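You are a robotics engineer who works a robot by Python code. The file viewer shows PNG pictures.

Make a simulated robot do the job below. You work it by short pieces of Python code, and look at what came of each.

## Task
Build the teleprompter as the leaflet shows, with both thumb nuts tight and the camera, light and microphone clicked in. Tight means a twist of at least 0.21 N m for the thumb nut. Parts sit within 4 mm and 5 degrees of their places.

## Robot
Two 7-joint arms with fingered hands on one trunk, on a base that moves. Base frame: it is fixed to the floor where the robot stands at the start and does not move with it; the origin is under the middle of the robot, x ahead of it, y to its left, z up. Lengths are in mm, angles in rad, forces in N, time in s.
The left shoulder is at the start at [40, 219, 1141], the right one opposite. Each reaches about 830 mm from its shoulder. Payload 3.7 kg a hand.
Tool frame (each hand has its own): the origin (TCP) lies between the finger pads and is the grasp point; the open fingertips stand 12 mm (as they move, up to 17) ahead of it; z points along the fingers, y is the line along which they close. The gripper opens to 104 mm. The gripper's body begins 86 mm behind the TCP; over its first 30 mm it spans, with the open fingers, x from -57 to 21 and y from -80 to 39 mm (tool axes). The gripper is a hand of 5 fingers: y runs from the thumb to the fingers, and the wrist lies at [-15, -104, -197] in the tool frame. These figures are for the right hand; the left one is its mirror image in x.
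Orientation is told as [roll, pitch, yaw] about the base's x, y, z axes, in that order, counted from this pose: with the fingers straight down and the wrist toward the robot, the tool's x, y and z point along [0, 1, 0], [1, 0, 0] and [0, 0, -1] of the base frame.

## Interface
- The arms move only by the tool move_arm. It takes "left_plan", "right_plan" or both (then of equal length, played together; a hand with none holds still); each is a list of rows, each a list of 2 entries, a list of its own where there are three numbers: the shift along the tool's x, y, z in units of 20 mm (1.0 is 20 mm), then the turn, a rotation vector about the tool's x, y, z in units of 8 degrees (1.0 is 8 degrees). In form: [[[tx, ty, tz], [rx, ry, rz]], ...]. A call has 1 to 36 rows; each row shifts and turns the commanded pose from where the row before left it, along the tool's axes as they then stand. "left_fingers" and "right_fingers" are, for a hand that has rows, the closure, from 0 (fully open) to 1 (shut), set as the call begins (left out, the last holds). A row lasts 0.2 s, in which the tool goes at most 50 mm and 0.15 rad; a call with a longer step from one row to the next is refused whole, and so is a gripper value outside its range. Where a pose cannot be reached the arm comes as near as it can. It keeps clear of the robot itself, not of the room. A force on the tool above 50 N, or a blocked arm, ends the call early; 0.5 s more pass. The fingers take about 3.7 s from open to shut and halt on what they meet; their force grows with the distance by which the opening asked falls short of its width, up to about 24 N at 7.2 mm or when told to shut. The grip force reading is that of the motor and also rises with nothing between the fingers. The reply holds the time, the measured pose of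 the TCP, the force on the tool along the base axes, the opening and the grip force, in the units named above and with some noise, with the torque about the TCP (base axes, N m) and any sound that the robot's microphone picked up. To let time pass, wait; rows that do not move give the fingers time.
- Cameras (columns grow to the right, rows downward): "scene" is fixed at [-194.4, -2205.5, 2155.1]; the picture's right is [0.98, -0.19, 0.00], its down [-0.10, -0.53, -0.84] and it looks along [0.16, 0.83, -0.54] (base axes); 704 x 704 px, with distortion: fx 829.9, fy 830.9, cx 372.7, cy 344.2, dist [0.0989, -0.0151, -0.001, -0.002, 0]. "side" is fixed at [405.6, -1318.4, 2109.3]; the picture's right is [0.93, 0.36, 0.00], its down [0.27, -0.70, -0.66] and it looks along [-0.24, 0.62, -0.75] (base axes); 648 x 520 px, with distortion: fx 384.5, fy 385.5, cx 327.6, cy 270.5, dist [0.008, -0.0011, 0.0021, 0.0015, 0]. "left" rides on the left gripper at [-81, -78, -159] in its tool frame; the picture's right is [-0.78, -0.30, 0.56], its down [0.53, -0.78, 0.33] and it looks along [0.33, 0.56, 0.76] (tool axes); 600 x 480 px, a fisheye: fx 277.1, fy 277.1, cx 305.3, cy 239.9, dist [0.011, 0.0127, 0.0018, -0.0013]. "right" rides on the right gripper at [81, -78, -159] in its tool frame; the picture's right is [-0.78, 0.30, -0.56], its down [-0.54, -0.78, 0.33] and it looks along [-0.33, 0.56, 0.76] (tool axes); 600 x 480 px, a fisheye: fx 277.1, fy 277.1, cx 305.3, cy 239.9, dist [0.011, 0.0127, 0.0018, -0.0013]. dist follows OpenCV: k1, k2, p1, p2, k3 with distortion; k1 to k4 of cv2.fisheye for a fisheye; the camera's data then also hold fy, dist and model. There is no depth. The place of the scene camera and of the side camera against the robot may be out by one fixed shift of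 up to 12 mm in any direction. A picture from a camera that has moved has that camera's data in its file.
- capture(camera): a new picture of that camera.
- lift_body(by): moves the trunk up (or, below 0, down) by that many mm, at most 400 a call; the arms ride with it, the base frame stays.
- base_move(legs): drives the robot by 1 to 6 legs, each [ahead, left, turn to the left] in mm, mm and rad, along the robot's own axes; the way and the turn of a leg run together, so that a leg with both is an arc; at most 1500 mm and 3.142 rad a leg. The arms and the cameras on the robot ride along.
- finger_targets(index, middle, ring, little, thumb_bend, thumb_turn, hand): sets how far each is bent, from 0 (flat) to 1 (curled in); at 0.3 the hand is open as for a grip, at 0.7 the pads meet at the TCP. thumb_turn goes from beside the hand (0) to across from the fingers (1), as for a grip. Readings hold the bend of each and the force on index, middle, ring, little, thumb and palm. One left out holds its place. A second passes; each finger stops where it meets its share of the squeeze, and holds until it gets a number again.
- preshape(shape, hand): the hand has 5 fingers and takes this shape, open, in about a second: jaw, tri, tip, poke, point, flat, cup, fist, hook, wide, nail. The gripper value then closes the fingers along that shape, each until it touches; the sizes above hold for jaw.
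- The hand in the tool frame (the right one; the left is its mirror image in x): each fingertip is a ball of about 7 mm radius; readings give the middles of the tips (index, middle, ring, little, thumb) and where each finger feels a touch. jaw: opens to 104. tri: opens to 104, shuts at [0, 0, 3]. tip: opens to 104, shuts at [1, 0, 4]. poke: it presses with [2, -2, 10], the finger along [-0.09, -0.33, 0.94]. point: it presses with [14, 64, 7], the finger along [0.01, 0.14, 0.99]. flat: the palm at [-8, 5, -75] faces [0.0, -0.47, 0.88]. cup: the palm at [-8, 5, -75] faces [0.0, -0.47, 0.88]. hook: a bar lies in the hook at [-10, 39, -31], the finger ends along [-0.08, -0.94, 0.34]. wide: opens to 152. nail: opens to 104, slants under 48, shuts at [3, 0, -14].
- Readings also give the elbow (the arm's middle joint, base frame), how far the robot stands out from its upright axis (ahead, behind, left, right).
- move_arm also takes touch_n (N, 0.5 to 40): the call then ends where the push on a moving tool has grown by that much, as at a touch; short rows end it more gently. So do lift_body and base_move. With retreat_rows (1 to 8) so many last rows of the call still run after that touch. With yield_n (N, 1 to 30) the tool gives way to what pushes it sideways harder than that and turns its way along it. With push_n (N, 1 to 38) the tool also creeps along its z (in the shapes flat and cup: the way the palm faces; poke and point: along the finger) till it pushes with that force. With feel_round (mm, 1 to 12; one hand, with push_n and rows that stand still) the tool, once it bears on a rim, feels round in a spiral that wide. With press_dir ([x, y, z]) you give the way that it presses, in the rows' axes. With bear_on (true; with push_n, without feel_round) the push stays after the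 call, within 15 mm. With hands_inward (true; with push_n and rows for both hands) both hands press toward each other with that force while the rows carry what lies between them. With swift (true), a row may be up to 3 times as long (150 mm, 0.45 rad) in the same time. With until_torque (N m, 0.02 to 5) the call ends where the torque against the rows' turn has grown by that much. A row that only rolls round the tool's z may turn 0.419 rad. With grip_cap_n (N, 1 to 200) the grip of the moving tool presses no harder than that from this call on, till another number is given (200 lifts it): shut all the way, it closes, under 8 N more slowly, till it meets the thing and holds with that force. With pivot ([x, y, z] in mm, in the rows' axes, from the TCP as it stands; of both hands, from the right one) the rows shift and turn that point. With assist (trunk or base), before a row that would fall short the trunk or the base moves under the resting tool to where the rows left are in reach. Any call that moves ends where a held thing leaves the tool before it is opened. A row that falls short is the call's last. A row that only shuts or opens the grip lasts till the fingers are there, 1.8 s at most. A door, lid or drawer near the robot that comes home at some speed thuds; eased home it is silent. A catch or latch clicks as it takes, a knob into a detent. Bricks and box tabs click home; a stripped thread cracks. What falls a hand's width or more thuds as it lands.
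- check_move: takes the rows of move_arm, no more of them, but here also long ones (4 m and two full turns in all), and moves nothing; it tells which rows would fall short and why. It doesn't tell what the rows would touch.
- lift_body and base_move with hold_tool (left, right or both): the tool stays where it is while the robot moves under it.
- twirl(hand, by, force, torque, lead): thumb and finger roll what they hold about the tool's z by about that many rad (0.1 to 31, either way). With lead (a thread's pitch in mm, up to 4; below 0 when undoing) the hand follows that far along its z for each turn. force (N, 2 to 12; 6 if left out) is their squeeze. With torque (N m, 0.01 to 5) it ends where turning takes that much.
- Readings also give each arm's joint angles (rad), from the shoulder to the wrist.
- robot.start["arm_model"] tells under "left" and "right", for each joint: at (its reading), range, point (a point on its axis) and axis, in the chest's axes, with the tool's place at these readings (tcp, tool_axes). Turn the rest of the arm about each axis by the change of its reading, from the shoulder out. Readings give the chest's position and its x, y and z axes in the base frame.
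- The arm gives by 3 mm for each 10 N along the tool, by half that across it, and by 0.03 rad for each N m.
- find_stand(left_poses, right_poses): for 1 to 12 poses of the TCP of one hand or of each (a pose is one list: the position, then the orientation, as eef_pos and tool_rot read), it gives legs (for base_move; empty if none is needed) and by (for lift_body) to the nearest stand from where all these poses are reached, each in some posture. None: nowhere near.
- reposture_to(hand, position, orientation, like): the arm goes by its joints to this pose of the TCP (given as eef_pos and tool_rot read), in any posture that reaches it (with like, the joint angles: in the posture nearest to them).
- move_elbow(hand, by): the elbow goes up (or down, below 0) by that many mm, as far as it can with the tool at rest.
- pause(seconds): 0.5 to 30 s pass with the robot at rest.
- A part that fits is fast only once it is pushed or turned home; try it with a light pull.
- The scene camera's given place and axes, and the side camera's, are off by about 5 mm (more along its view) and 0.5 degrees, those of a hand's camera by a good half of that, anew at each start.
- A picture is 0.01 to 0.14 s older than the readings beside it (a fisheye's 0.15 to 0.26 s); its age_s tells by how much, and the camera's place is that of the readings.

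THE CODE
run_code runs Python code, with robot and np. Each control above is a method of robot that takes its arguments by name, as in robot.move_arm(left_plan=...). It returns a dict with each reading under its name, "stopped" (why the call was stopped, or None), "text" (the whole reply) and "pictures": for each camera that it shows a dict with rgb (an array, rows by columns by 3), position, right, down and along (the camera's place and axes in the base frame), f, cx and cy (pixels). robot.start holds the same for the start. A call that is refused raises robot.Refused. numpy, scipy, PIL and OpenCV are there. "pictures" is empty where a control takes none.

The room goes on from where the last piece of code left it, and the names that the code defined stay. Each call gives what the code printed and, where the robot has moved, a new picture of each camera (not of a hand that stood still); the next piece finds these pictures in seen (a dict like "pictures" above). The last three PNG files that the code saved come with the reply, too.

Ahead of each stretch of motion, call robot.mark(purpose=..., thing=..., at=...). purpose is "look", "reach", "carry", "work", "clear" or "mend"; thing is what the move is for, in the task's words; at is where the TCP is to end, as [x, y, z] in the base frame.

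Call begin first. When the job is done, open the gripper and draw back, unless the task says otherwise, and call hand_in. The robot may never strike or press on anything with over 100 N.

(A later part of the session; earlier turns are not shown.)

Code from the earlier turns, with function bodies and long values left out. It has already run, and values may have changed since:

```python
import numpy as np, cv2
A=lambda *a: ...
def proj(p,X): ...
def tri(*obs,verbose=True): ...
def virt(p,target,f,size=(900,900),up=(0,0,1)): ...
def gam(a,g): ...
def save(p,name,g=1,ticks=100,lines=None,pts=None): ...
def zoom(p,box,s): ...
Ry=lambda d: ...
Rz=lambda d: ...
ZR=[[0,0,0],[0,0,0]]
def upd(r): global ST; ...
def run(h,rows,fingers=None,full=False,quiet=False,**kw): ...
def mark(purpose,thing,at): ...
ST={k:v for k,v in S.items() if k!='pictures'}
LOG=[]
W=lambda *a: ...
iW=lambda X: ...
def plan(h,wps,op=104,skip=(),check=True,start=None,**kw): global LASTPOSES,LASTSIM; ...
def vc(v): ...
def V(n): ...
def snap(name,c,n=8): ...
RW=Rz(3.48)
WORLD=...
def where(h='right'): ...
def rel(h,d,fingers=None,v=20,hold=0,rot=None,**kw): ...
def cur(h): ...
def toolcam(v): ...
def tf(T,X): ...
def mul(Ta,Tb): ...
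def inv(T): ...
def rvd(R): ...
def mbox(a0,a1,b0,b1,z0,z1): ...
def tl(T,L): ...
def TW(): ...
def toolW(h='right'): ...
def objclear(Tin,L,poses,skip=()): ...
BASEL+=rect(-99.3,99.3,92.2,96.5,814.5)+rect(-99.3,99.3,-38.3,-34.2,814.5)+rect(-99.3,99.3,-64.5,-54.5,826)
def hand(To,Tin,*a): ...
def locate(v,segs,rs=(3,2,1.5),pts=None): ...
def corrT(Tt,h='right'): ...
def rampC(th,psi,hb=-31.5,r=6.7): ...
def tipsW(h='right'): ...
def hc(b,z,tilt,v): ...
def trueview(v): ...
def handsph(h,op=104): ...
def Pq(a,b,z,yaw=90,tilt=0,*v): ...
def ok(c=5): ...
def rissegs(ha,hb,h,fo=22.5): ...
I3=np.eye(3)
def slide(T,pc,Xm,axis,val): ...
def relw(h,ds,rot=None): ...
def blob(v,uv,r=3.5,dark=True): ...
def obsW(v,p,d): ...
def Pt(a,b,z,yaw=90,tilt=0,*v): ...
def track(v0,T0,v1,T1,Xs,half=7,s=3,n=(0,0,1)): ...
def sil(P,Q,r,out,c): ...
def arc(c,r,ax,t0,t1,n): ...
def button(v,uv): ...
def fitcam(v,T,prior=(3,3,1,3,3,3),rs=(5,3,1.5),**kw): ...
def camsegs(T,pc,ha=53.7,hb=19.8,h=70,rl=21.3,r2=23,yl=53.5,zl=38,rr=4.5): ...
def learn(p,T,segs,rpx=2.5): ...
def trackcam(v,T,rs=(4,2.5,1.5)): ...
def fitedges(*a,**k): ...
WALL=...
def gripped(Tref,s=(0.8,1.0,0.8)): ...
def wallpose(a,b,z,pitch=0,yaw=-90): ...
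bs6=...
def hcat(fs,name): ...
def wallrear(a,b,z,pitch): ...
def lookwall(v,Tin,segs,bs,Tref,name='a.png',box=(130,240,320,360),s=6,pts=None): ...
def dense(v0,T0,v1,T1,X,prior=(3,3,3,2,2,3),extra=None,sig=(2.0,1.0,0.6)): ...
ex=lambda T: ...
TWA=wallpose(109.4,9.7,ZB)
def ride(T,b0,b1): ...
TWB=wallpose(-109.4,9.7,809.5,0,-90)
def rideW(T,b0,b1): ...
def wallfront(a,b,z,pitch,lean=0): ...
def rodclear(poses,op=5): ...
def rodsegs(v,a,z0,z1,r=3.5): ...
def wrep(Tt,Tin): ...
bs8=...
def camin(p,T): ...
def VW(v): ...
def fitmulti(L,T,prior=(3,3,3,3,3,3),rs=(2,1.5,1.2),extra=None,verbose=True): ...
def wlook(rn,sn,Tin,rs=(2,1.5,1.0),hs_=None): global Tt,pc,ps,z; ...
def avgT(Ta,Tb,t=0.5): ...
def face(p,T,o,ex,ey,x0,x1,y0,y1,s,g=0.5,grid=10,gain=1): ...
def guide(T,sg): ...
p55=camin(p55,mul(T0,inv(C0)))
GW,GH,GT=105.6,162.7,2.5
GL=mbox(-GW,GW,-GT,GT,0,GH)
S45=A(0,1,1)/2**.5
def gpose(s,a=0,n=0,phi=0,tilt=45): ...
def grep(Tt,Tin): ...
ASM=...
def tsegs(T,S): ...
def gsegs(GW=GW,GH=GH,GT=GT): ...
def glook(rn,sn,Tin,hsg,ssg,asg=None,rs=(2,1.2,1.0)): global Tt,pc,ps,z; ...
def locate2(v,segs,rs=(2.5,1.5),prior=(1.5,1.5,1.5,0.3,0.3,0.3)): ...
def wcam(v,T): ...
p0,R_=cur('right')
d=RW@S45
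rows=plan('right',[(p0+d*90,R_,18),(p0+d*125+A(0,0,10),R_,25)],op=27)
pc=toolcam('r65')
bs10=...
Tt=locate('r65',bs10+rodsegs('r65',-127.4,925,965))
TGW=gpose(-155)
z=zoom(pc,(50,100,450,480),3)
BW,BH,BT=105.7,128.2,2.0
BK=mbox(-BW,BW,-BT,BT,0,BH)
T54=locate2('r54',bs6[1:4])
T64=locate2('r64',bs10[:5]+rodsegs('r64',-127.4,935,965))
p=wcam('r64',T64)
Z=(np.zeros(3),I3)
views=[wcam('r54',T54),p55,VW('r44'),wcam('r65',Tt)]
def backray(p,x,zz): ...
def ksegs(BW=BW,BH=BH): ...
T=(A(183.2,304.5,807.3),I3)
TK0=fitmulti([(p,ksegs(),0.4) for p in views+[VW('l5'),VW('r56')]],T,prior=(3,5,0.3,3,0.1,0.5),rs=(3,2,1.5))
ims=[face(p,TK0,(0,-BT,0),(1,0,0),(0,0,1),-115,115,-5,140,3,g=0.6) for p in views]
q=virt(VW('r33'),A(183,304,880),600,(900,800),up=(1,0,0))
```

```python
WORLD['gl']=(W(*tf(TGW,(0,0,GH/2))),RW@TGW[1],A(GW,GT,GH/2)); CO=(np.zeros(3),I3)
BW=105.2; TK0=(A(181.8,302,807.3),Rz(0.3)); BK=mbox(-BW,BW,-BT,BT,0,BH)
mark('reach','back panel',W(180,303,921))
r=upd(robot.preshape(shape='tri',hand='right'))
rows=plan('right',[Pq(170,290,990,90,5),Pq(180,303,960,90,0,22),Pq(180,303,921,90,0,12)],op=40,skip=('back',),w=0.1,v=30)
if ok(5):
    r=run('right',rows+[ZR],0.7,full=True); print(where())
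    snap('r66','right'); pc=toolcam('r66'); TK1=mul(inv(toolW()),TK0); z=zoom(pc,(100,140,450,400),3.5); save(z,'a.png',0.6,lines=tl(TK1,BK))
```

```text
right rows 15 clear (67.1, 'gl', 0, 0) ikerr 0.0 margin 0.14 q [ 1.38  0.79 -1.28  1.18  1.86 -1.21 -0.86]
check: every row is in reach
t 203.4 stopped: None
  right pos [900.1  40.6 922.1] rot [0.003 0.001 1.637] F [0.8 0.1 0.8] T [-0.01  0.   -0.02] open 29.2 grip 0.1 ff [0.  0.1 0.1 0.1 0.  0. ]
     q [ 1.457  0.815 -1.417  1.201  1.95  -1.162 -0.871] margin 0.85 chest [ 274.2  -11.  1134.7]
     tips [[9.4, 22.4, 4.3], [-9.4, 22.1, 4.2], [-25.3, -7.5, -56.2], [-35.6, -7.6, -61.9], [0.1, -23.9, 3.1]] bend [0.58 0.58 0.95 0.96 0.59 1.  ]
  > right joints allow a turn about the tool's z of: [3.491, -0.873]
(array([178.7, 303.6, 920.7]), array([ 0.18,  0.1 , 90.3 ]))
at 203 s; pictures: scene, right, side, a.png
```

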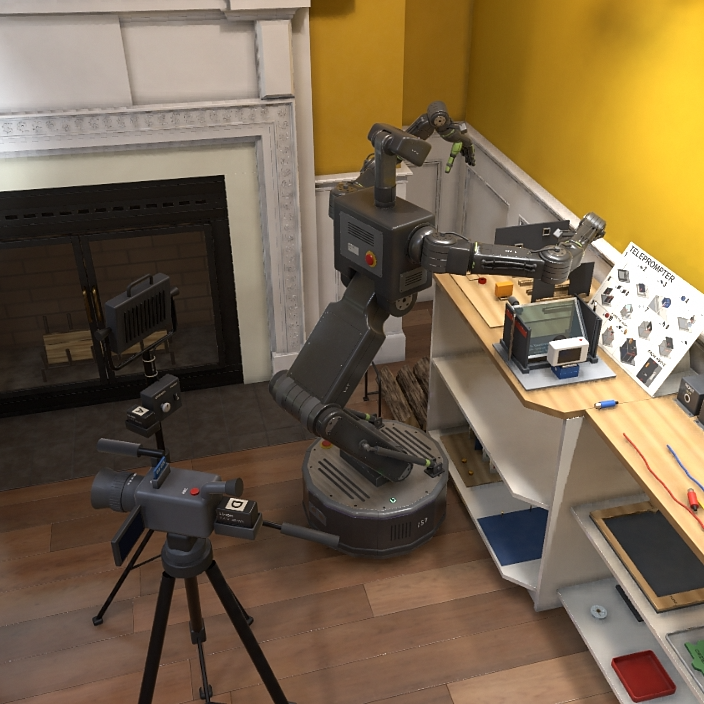

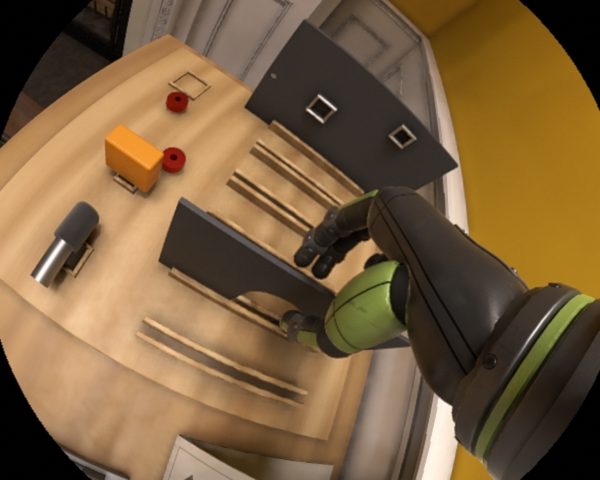

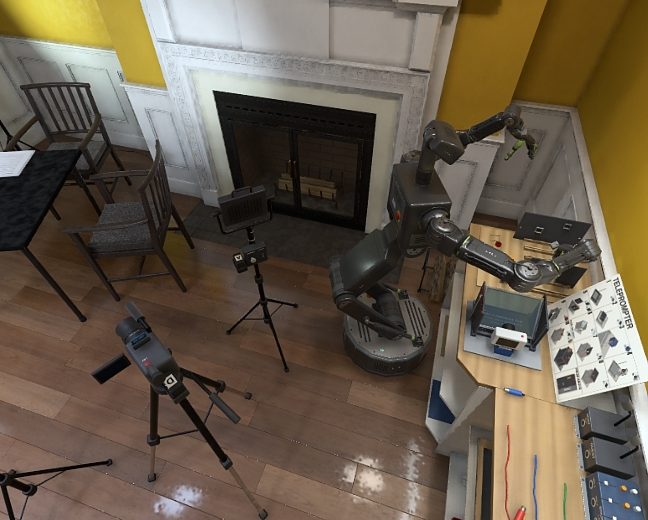

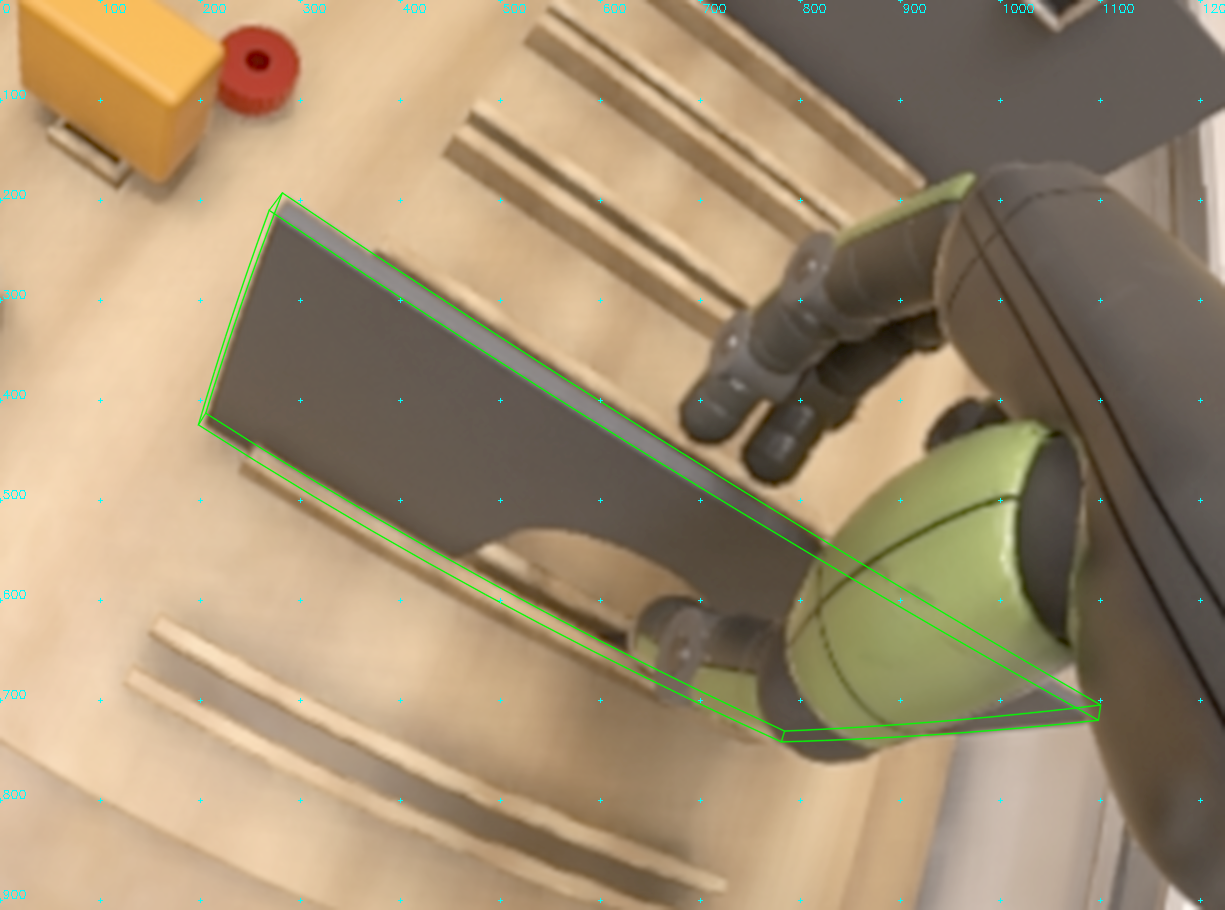

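```python
r=rel('right',(3,-0.5,0),fingers=1,hold=5,grip_cap_n=12,full=True)
snap('r67','right'); pc=toolcam('r67'); TK1=mul(inv(toolW()),TK0)
ks=[((-BW,-BT,8),(-BW,-BT,BH-4)),((-BW+4,-BT,BH),(0,-BT,BH)),((-BW+4,BT,BH),(-35,BT,BH)),((BW,-BT,60),(BW,-BT,BH-12)),((-BW+2,-BT,0),(-BW+12,-BT,0))]
TK1=fitedges(pc,TK1,ks,prior=(2,2,1,2,0.2,1),rs=(3,2,1.5)); print(inv(TK1)[0])
def kpose(z,a=0,b=-60.5,phi=0): return (A(a,b,z),Ry(phi))
if ST['right_grip_force']>8 and ST['right_finger forces'][4]>5:
    WORLD.pop('back'); mark('carry','back panel',hand(kpose(825),TK1)[0])
    wps=[hand((TK0[0]+A(0,0,30),TK0[1]),TK1,10),hand((A(130,280,930),I3),TK1),hand((A(20,130,1000),I3),TK1),hand(kpose(995,0,-45,-1.5),TK1),hand(kpose(970,0,-60.5,-2),TK1,12)]
    rows=plan('right',wps,op=5,v=30,w=0.09); print(objclear(TK1,BK,LASTPOSES[3:]))
    r=run('right',rows+[ZR]*2,full=True); print(where())
    snap('r68','right'); snap('s24','scene'); pc=toolcam('r68'); Tt=toolW()
    z=zoom(pc,(50,100,450,480),3); save(z,'a.png',0.5,lines=tl(TK1,BK)+tl(inv(Tt),ASM+BASEL)); save(z,'b.png',0.45)
    q=virt(V('s24'),W(0,-60,960),7000,(1000,900)); save(q,'c.png',0.6,lines=tl(mul(TW(),mul(Tt,TK1)),BK))
```

```text
t 205.5 stopped: None
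  right pos [903.1  39.7 921.1] rot [0.003 0.001 1.637] F [ 0.   0.6 -0.5] T [ 0.    0.01 -0.02] open 0.0 grip 12.0 ff [ 6.5  4.7  0.   0.  11.1  0.1]
     q [ 1.456  0.81  -1.415  1.187  1.951 -1.166 -0.878] margin 0.84 chest [ 274.4  -11.  1134.7]
     tips [[8.6, 5.7, 4.2], [-8.6, 6.4, 4.2], [-25.3, -7.4, -62.1], [-36.0, -7.9, -66.7], [0.4, -8.2, 2.9]] bend [0.7  0.7  0.99 1.   0.7  1.  ]
  > left_mean force: [0.0, 0.22, 0.06]
  > right_mean force: [-0.12, 0.2, 0.05]
  > right_touch: [[8.9, 1.8, 4.3], [-9.6, 0.6, 3.5], -, -, [-0.4, -3.0, 2.9]]
  > right joints allow a turn about the tool's z of: [3.491, -0.698]
edgefit dx [2.22 0.32 1.51 0.28 0.01 0.3 ] sd [0.22 0.41 0.88 0.27 0.16 0.15] n 54 rms 0.65 per seg [-0.0, -0.3, 0.9, 0.0, -0.3]
[ -2.311   1.076 111.869]
right rows 24 clear (85.5, 'leaf', 59, 0) ikerr 0.0 margin 0.17 q [ 1.5   1.83 -1.04  1.63  2.24 -1.78 -1.13]
check: every row is in reach
object clear {'table': (39.0, 0), 'mat': (35.2, 0), 'rod2': (28.8, 15), 'rod1': (32.4, 15), 'wallN': (12.1, 20), 'wallF': (19.5, 20)}
12.1
t 210.8 stopped: None
  right pos [ 736.2 -333.9 1079.7] rot [-0.034  0.008  1.626] F [ 0.2 -0.7 -0.7] T [ 0.02 -0.01  0.02] open 0.0 grip 12.1 ff [ 6.3  5.2  0.   0.  11.3  0. ]
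     q [ 1.794  1.805 -1.241  1.635  2.185 -1.848 -1.073] margin 0.16 chest [ 273.3  -13.2 1132.9]
     tips [[8.6, 5.7, 4.2], [-8.7, 6.8, 4.4], [-25.6, -5.2, -66.2], [-36.8, -6.7, -71.1], [0.4, -8.2, 2.9]] bend [0.7 0.7 1.  1.  0.7 1. ]
  > left_mean force: [-0.15, 0.15, 0.0]
  > right_mean force: [-0.21, -0.21, -1.01]
  > right_touch: [[9.0, 0.8, 4.3], [-8.5, 1.9, 3.9], -, -, [1.0, -3.3, 3.9]]
  > right joints allow a turn about the tool's z of: [2.443, -0.349]
(array([  -7.1,  -59.3, 1080.4]), array([-1.87,  0.5 , 89.61]))
at 211 s; pictures: scene, right, side, a.png, b.png, c.png
```

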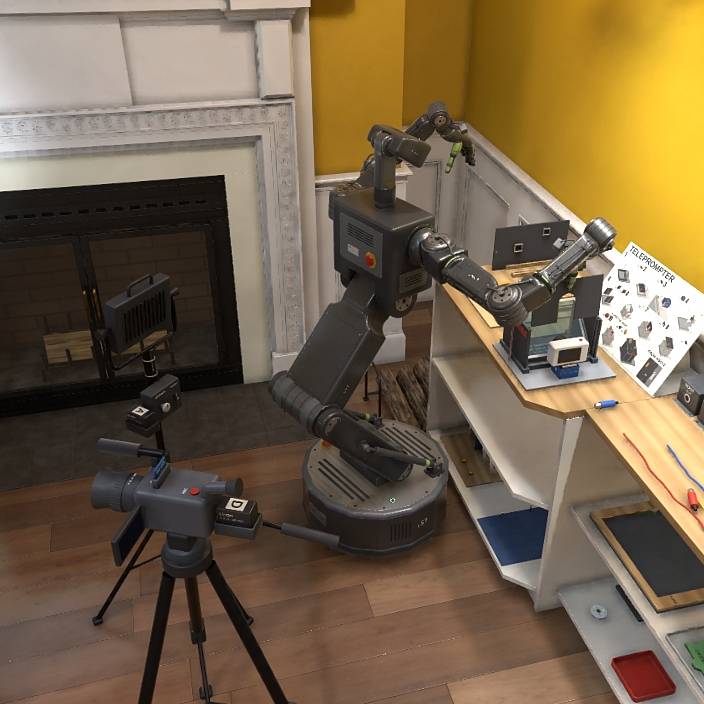

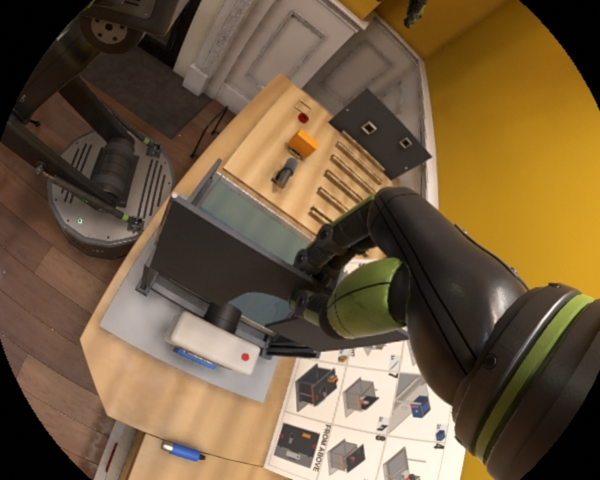

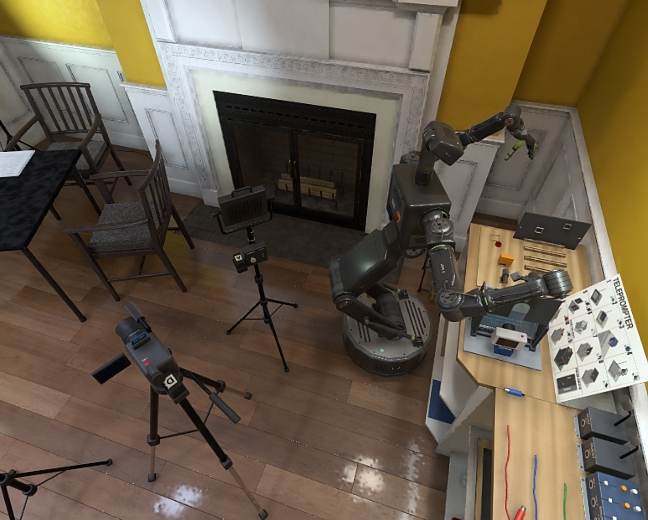

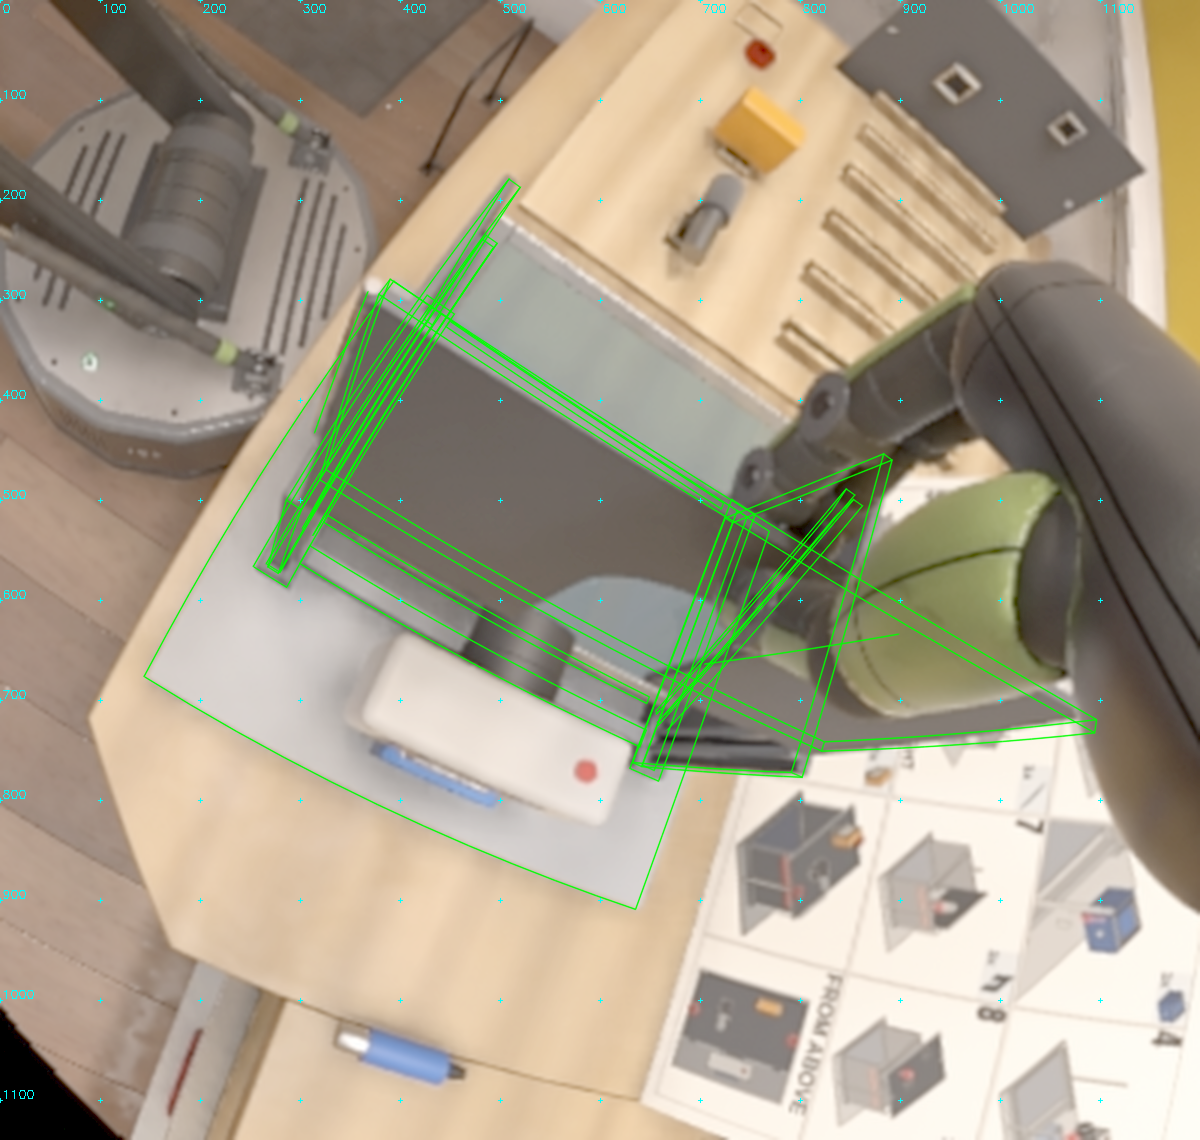

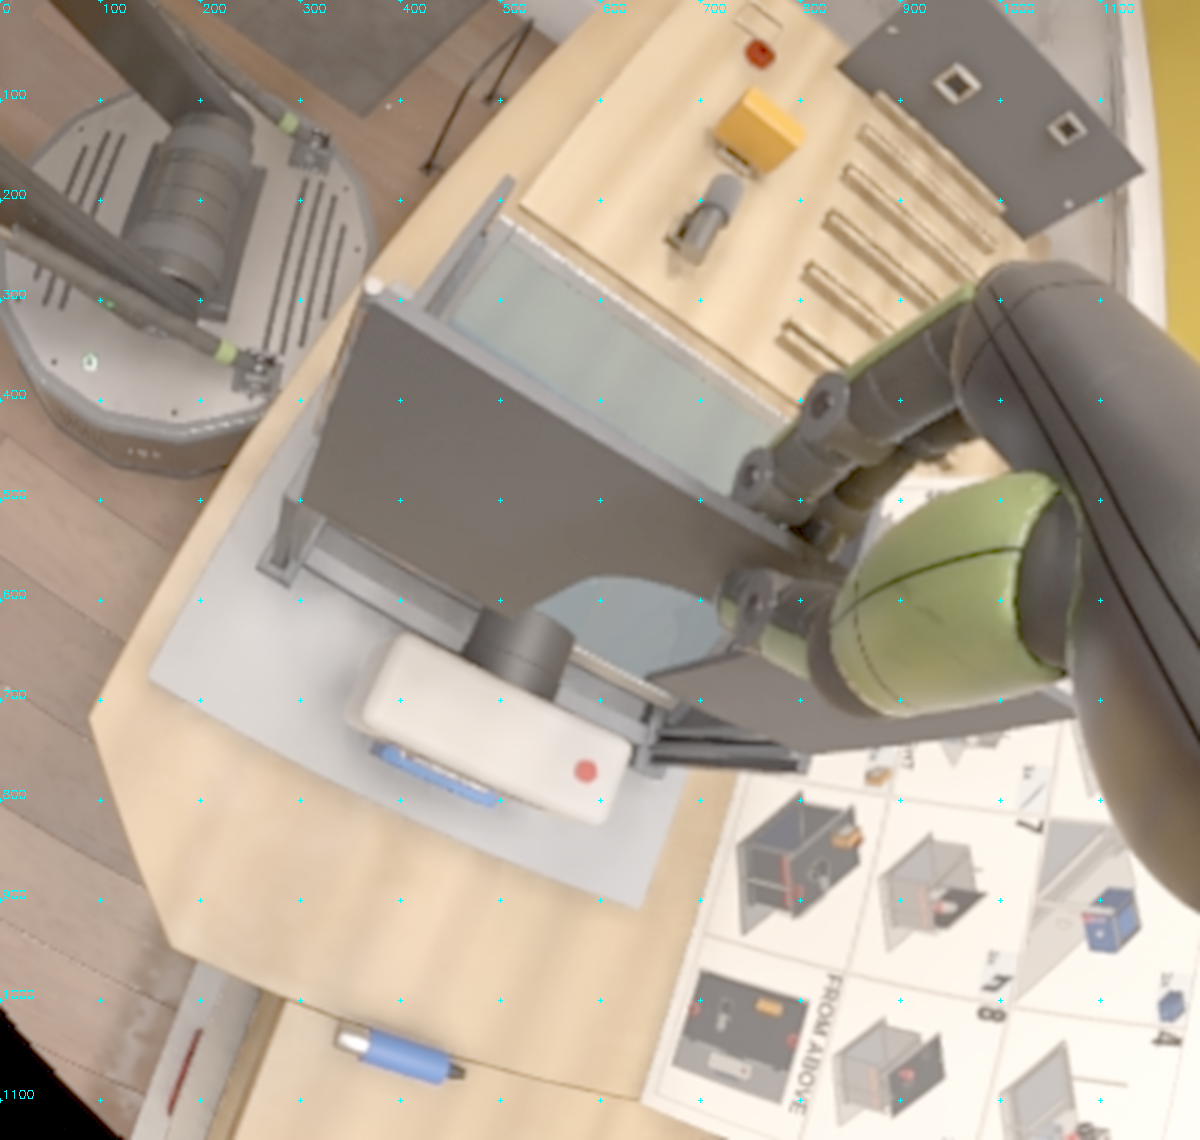

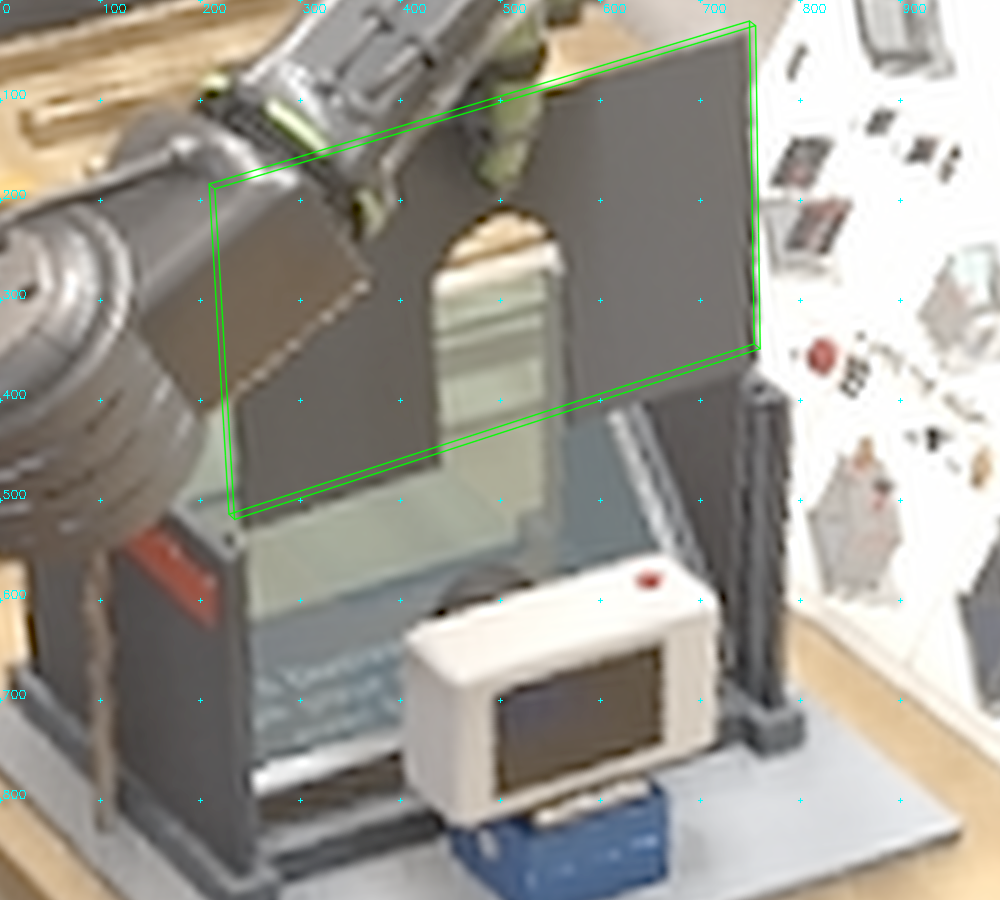

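```python
bs11=[((-139.3,-145,809.5),(-139.3,-15,809.5)),((-136,-148.6,809.5),(136,-148.6,809.5)),((139.3,-145,809.5),(139.3,-85,809.5)),((-90,-64.4,825),(-55,-64.4,825),'d'),((-116,-77.1,824),(-101,-77.1,824),'d')]
Tt=locate('r68',bs11); print(Tt[0],ST['right_elbow'],iW(A(ST['right_elbow'])))
def krep(Tt,Tin): print(tf(mul(Tt,Tin),[(-BW,0,0),(BW,0,0),(-BW,0,BH),(BW,0,BH)]).round(1).tolist(),'tcp in',inv(Tin)[0].round(1))
ks=[((-BW,-BT,15),(-BW,-BT,BH-8)),((-BW+6,-BT,BH),(-15,-BT,BH)),((BW,-BT,15),(BW,-BT,BH-12)),((-BW+10,-BT,0),(-40,-BT,0)),((40,-BT,0),(BW-10,-BT,0))]
kss=[((-BW,BT,3),(-BW,BT,42)),((BW,-BT,12),(BW,-BT,BH-5)),((-BW+6,-BT,0),(-32,-BT,0)),((20,BT,BH),(BW-10,BT,BH))]
ps=VW('s24')
TK2h=fitedges(pc,TK1,ks,rs=(3,2,1.5),extra=gripped(TK1,(1.5,0.7,1.5))); krep(Tt,TK2h)
TK2=fitmulti([(pc,ks,0.5),(camin(ps,Tt),kss,0.3)],TK2h,rs=(2,1.5,1.0),extra=gripped(TK1,(1.5,0.7,1.5))); krep(Tt,TK2)
p=wcam('r68',Tt)
z=zoom(pc,(120,180,430,380),4); save(z,'a.png',0.5,lines=tl(TK2,BK)+tl(inv(Tt),tl(TWA,WALL)+tl(TWB,WALL)))
save(np.vstack([np.hstack([face(p,Z,(0,0,954.2),(1,0,0),(0,1,0),a-20,a+20,-85,-45,15,g=0.5,grid=5,gain=1.5) for a in(-106,106)]),np.hstack([gam(zoom(p,(120,245,180,305),10)['rgb'],0.45),gam(zoom(p,(280,320,340,380),10)['rgb'],0.45)])]),'b.png',ticks=0)
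q=virt(V('s24'),W(0,-60,1000),9000,(1000,800)); save(q,'c.png',0.6,lines=tl(mul(TW(),mul(Tt,TK2)),BK)+tl(TW(),tl(TWA,WALL)+tl(TWB,WALL)))
```

```text
edgefit dx [ 0.42  0.33 -1.82 -0.12 -0.21 -0.17] sd [1.09 0.98 0.88 0.21 0.21 0.1 ] n 45 rms 0.44 per seg [0.1, 0.1, -0.3, -0.6, -0.2]
[  -6.622  -59.652 1078.615] [504.5, -491.9, 1128.3] [-248.867 -202.83  1128.3  ]
edgefit dx [-2.19 -4.78 -1.11 -2.72  0.48  1.51] sd [0.3  0.29 0.77 0.17 0.25 0.16] n 43 rms 0.29 per seg [0.0, -0.0, 0.0, 0.5, -0.6]
[[-108.1, -68.2, 963.3], [102.2, -63.7, 968.1], [-111.1, -61.6, 1091.3], [99.2, -57.1, 1096.1]] tcp in [ -1.    0.5 113.1]
multi dx [-0.25 -1.58  0.57 -0.64  0.44  0.47] sd [0.26 0.17 0.42 0.09 0.2  0.11]
   n 51 rms 0.21 {0: -0.02, 1: 0.0, 2: 0.07, 3: 0.04, 4: -0.27}
   n 12 rms 0.19 {0: -0.28, 1: -0.02, 2: 0.25, 3: -0.18}
[[-108.3, -70.5, 964.8], [102.0, -64.4, 967.9], [-110.4, -62.5, 1092.8], [99.9, -56.4, 1095.8]] tcp in [ -1.6   0.8 112.6]
at 211 s; pictures: a.png, b.png, c.png
```

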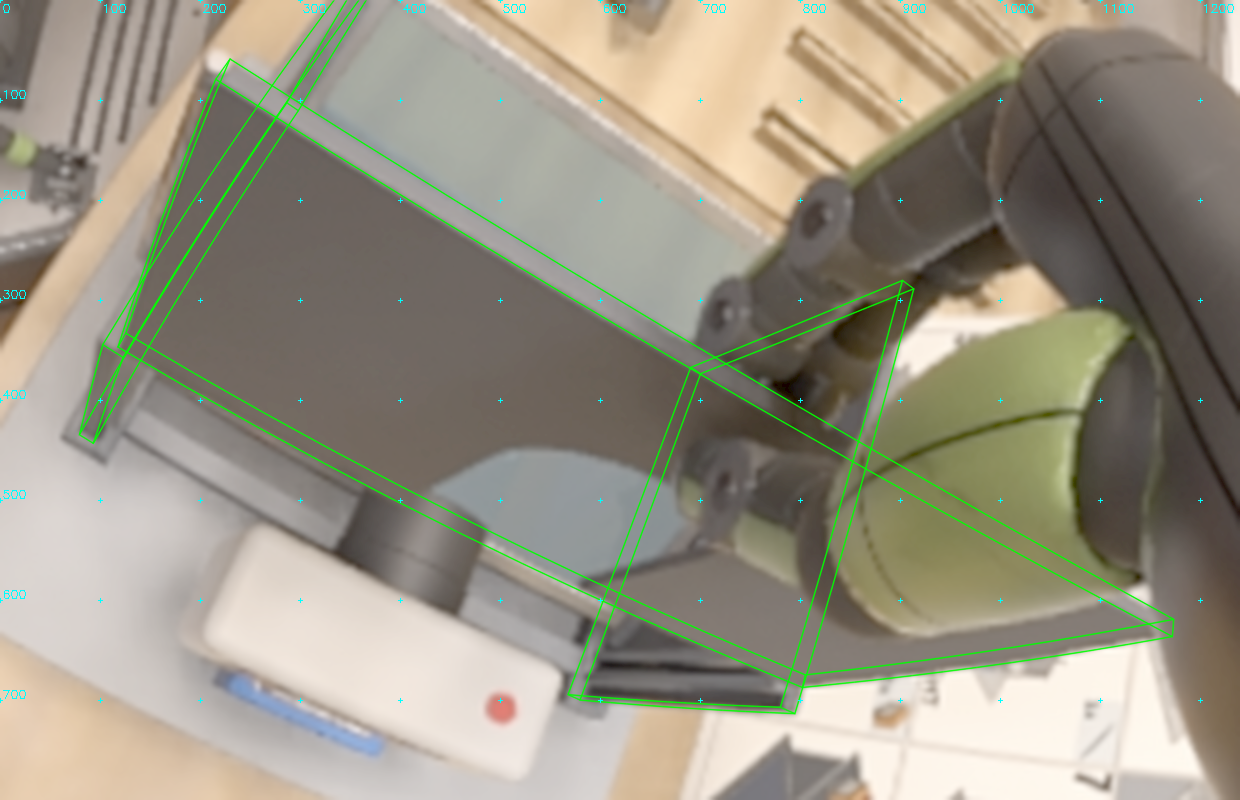

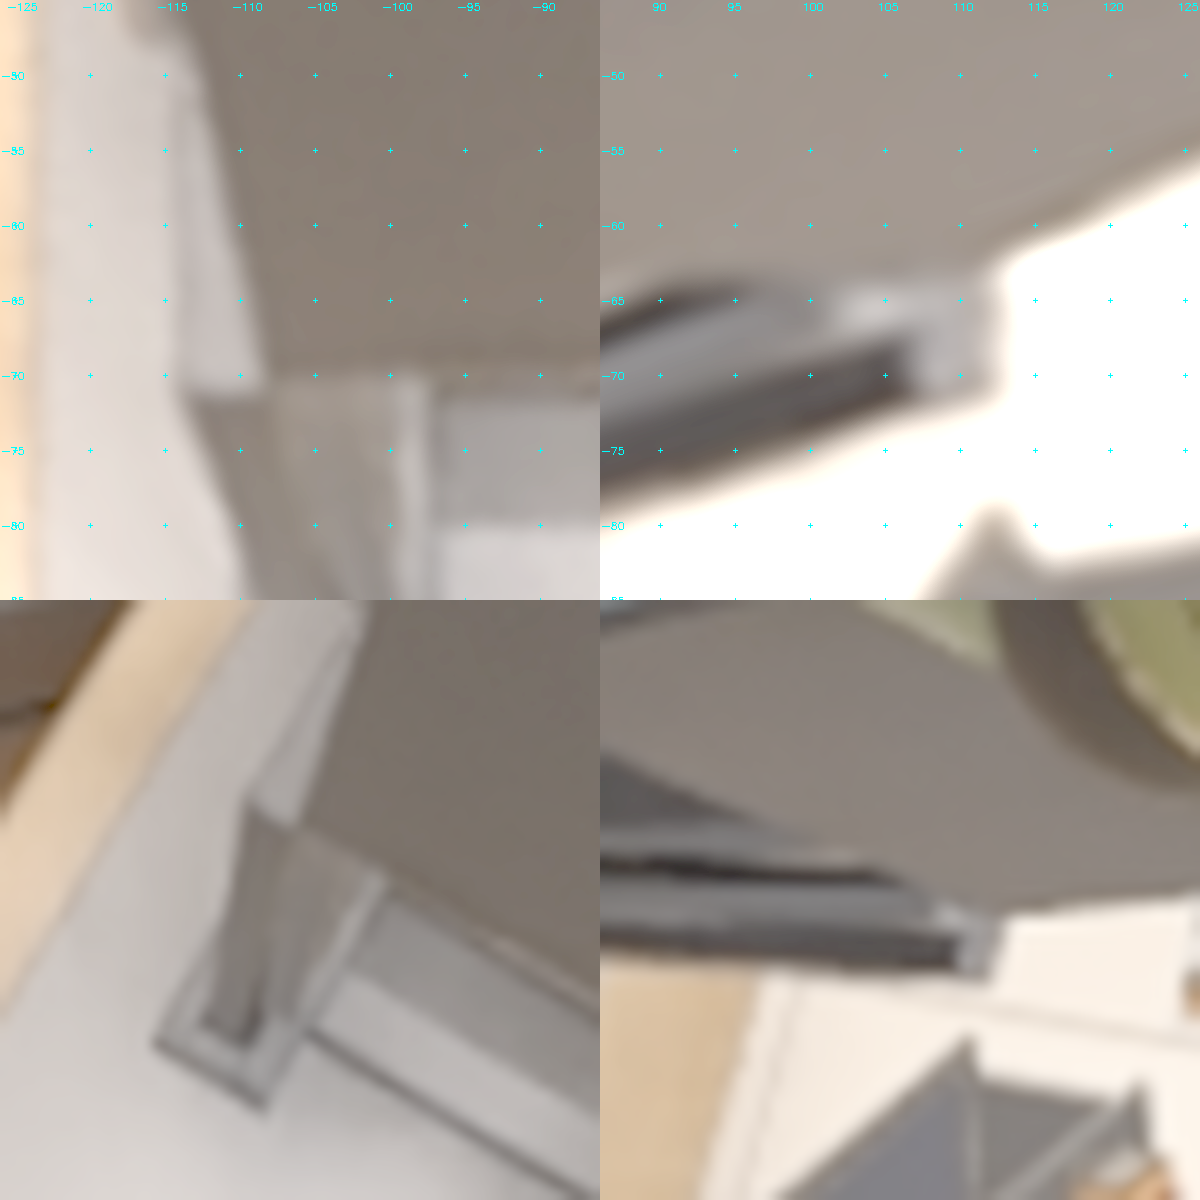

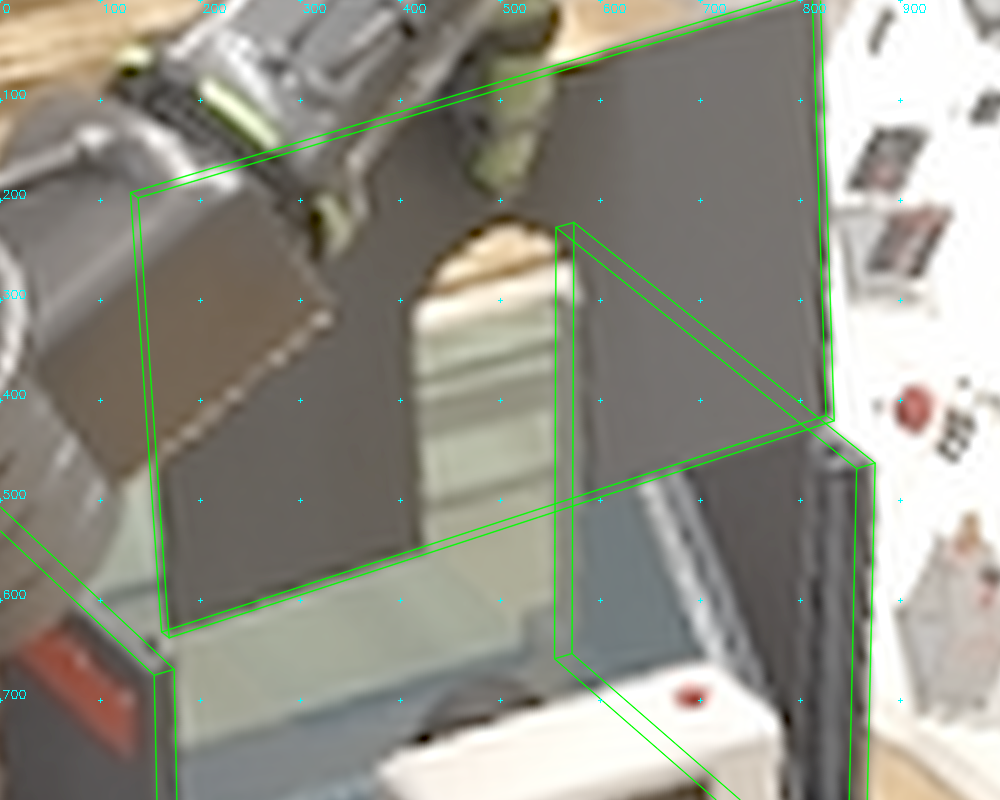

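```python
CO=corrT(Tt)
rows=plan('right',[hand(kpose(959.5,-0.7,-60,-1),TK2,5)],op=5,w=0.03)
r=run('right',rows+[ZR],full=True)
def klook(rn,sn,Tin,ks,kss,rs=(2,1.2,1.0)):
    global pc,ps,Tt,z,p
    snap(rn,'right'); snap(sn,'scene'); pc=toolcam(rn); ps=VW(sn); Tt=locate(rn,bs11)
    T=fitedges(pc,Tin,ks,rs=(3,2,1.5),extra=gripped(Tin,(0.7,0.7,0.5))); krep(Tt,T)
    T=fitmulti([(pc,ks,0.5),(camin(ps,Tt),kss,0.3)],T,rs=(1.2,1.0),extra=gripped(Tin,(1,0.7,1))); krep(Tt,T); p=wcam(rn,Tt)
    z=zoom(pc,(120,180,430,400),4); save(z,'a.png',0.5,lines=tl(T,BK)+tl(inv(Tt),tl(TWA,WALL)+tl(TWB,WALL)))
    save(np.vstack([np.hstack([face(p,Z,(0,0,954.2),(1,0,0),(0,1,0),a-20,a+20,-80,-50,15,g=0.5,grid=5,gain=1.5) for a in(-106,106)]),np.hstack([gam(zoom(p,(120,245,180,305),10)['rgb'],0.45),gam(zoom(p,(280,320,340,380),10)['rgb'],0.45)])]),'b.png',ticks=0)
    q=virt(V(sn),W(0,-60,960),8000,(900,800)); save(q,'c.png',0.6,lines=tl(mul(TW(),mul(Tt,T)),BK)); return T
TK3=klook('r69','s25',TK2,ks,kss)
```

```text
right rows 5 clear (138.2, 'wallN', 0, 4) ikerr 0.0 margin 0.18 q [ 1.65  1.84 -1.19  1.62  2.25 -1.76 -1.12]
check: every row is in reach
t 212.1 stopped: None
  right pos [ 738.6 -333.6 1073.7] rot [-0.031 -0.058  1.595] F [ 0.  -0.2 -0.7] T [-0.03 -0.01 -0.02] open 0.0 grip 12.0 ff [ 6.2  5.2  0.   0.1 11.4  0. ]
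     q [ 1.789  1.831 -1.274  1.618  2.229 -1.796 -1.096] margin 0.21 chest [ 273.2  -13.3 1132.9]
     tips [[8.6, 5.7, 4.2], [-8.7, 6.8, 4.4], [-25.6, -5.2, -66.2], [-36.8, -6.7, -71.1], [0.4, -8.2, 2.9]] bend [0.7 0.7 1.  1.  0.7 1. ]
  > right_touch: [[9.4, 0.3, 4.5], [-8.7, 2.0, 2.6], -, -, [0.4, -2.6, 2.8]]
  > right joints allow a turn about the tool's z of: [4.538, -0.349]
edgefit dx [ 0.54  1.16 -0.85 -0.24 -0.16  0.14] sd [1.04 1.12 0.77 0.24 0.2  0.1 ] n 47 rms 0.43 per seg [0.2, 0.1, -0.2, -0.6, -0.2]
edgefit dx [-0.04 -0.62 -0.12 -0.32  0.34  0.18] sd [0.31 0.17 0.4  0.1  0.23 0.11] n 51 rms 0.23 per seg [0.1, -0.0, -0.0, 0.1, -0.0]
[[-106.1, -62.1, 959.1], [104.3, -60.5, 961.5], [-107.5, -61.4, 1087.3], [102.9, -59.8, 1089.6]] tcp in [ -2.2   0.8 112.7]
multi dx [-0.26 -0.07  0.4   0.09  0.23  0.1 ] sd [0.28 0.17 0.43 0.1  0.21 0.11]
   n 51 rms 0.22 {0: 0.01, 1: -0.01, 2: 0.01, 3: 0.04, 4: -0.14}
   n 12 rms 0.23 {0: -0.1, 1: 0.02, 2: 0.4, 3: -0.12}
[[-106.3, -62.3, 960.0], [104.0, -60.4, 961.4], [-107.2, -61.9, 1088.2], [103.1, -59.9, 1089.6]] tcp in [ -2.4   1.1 112.3]
at 212 s; pictures: scene, right, side, a.png, b.png, c.png
```

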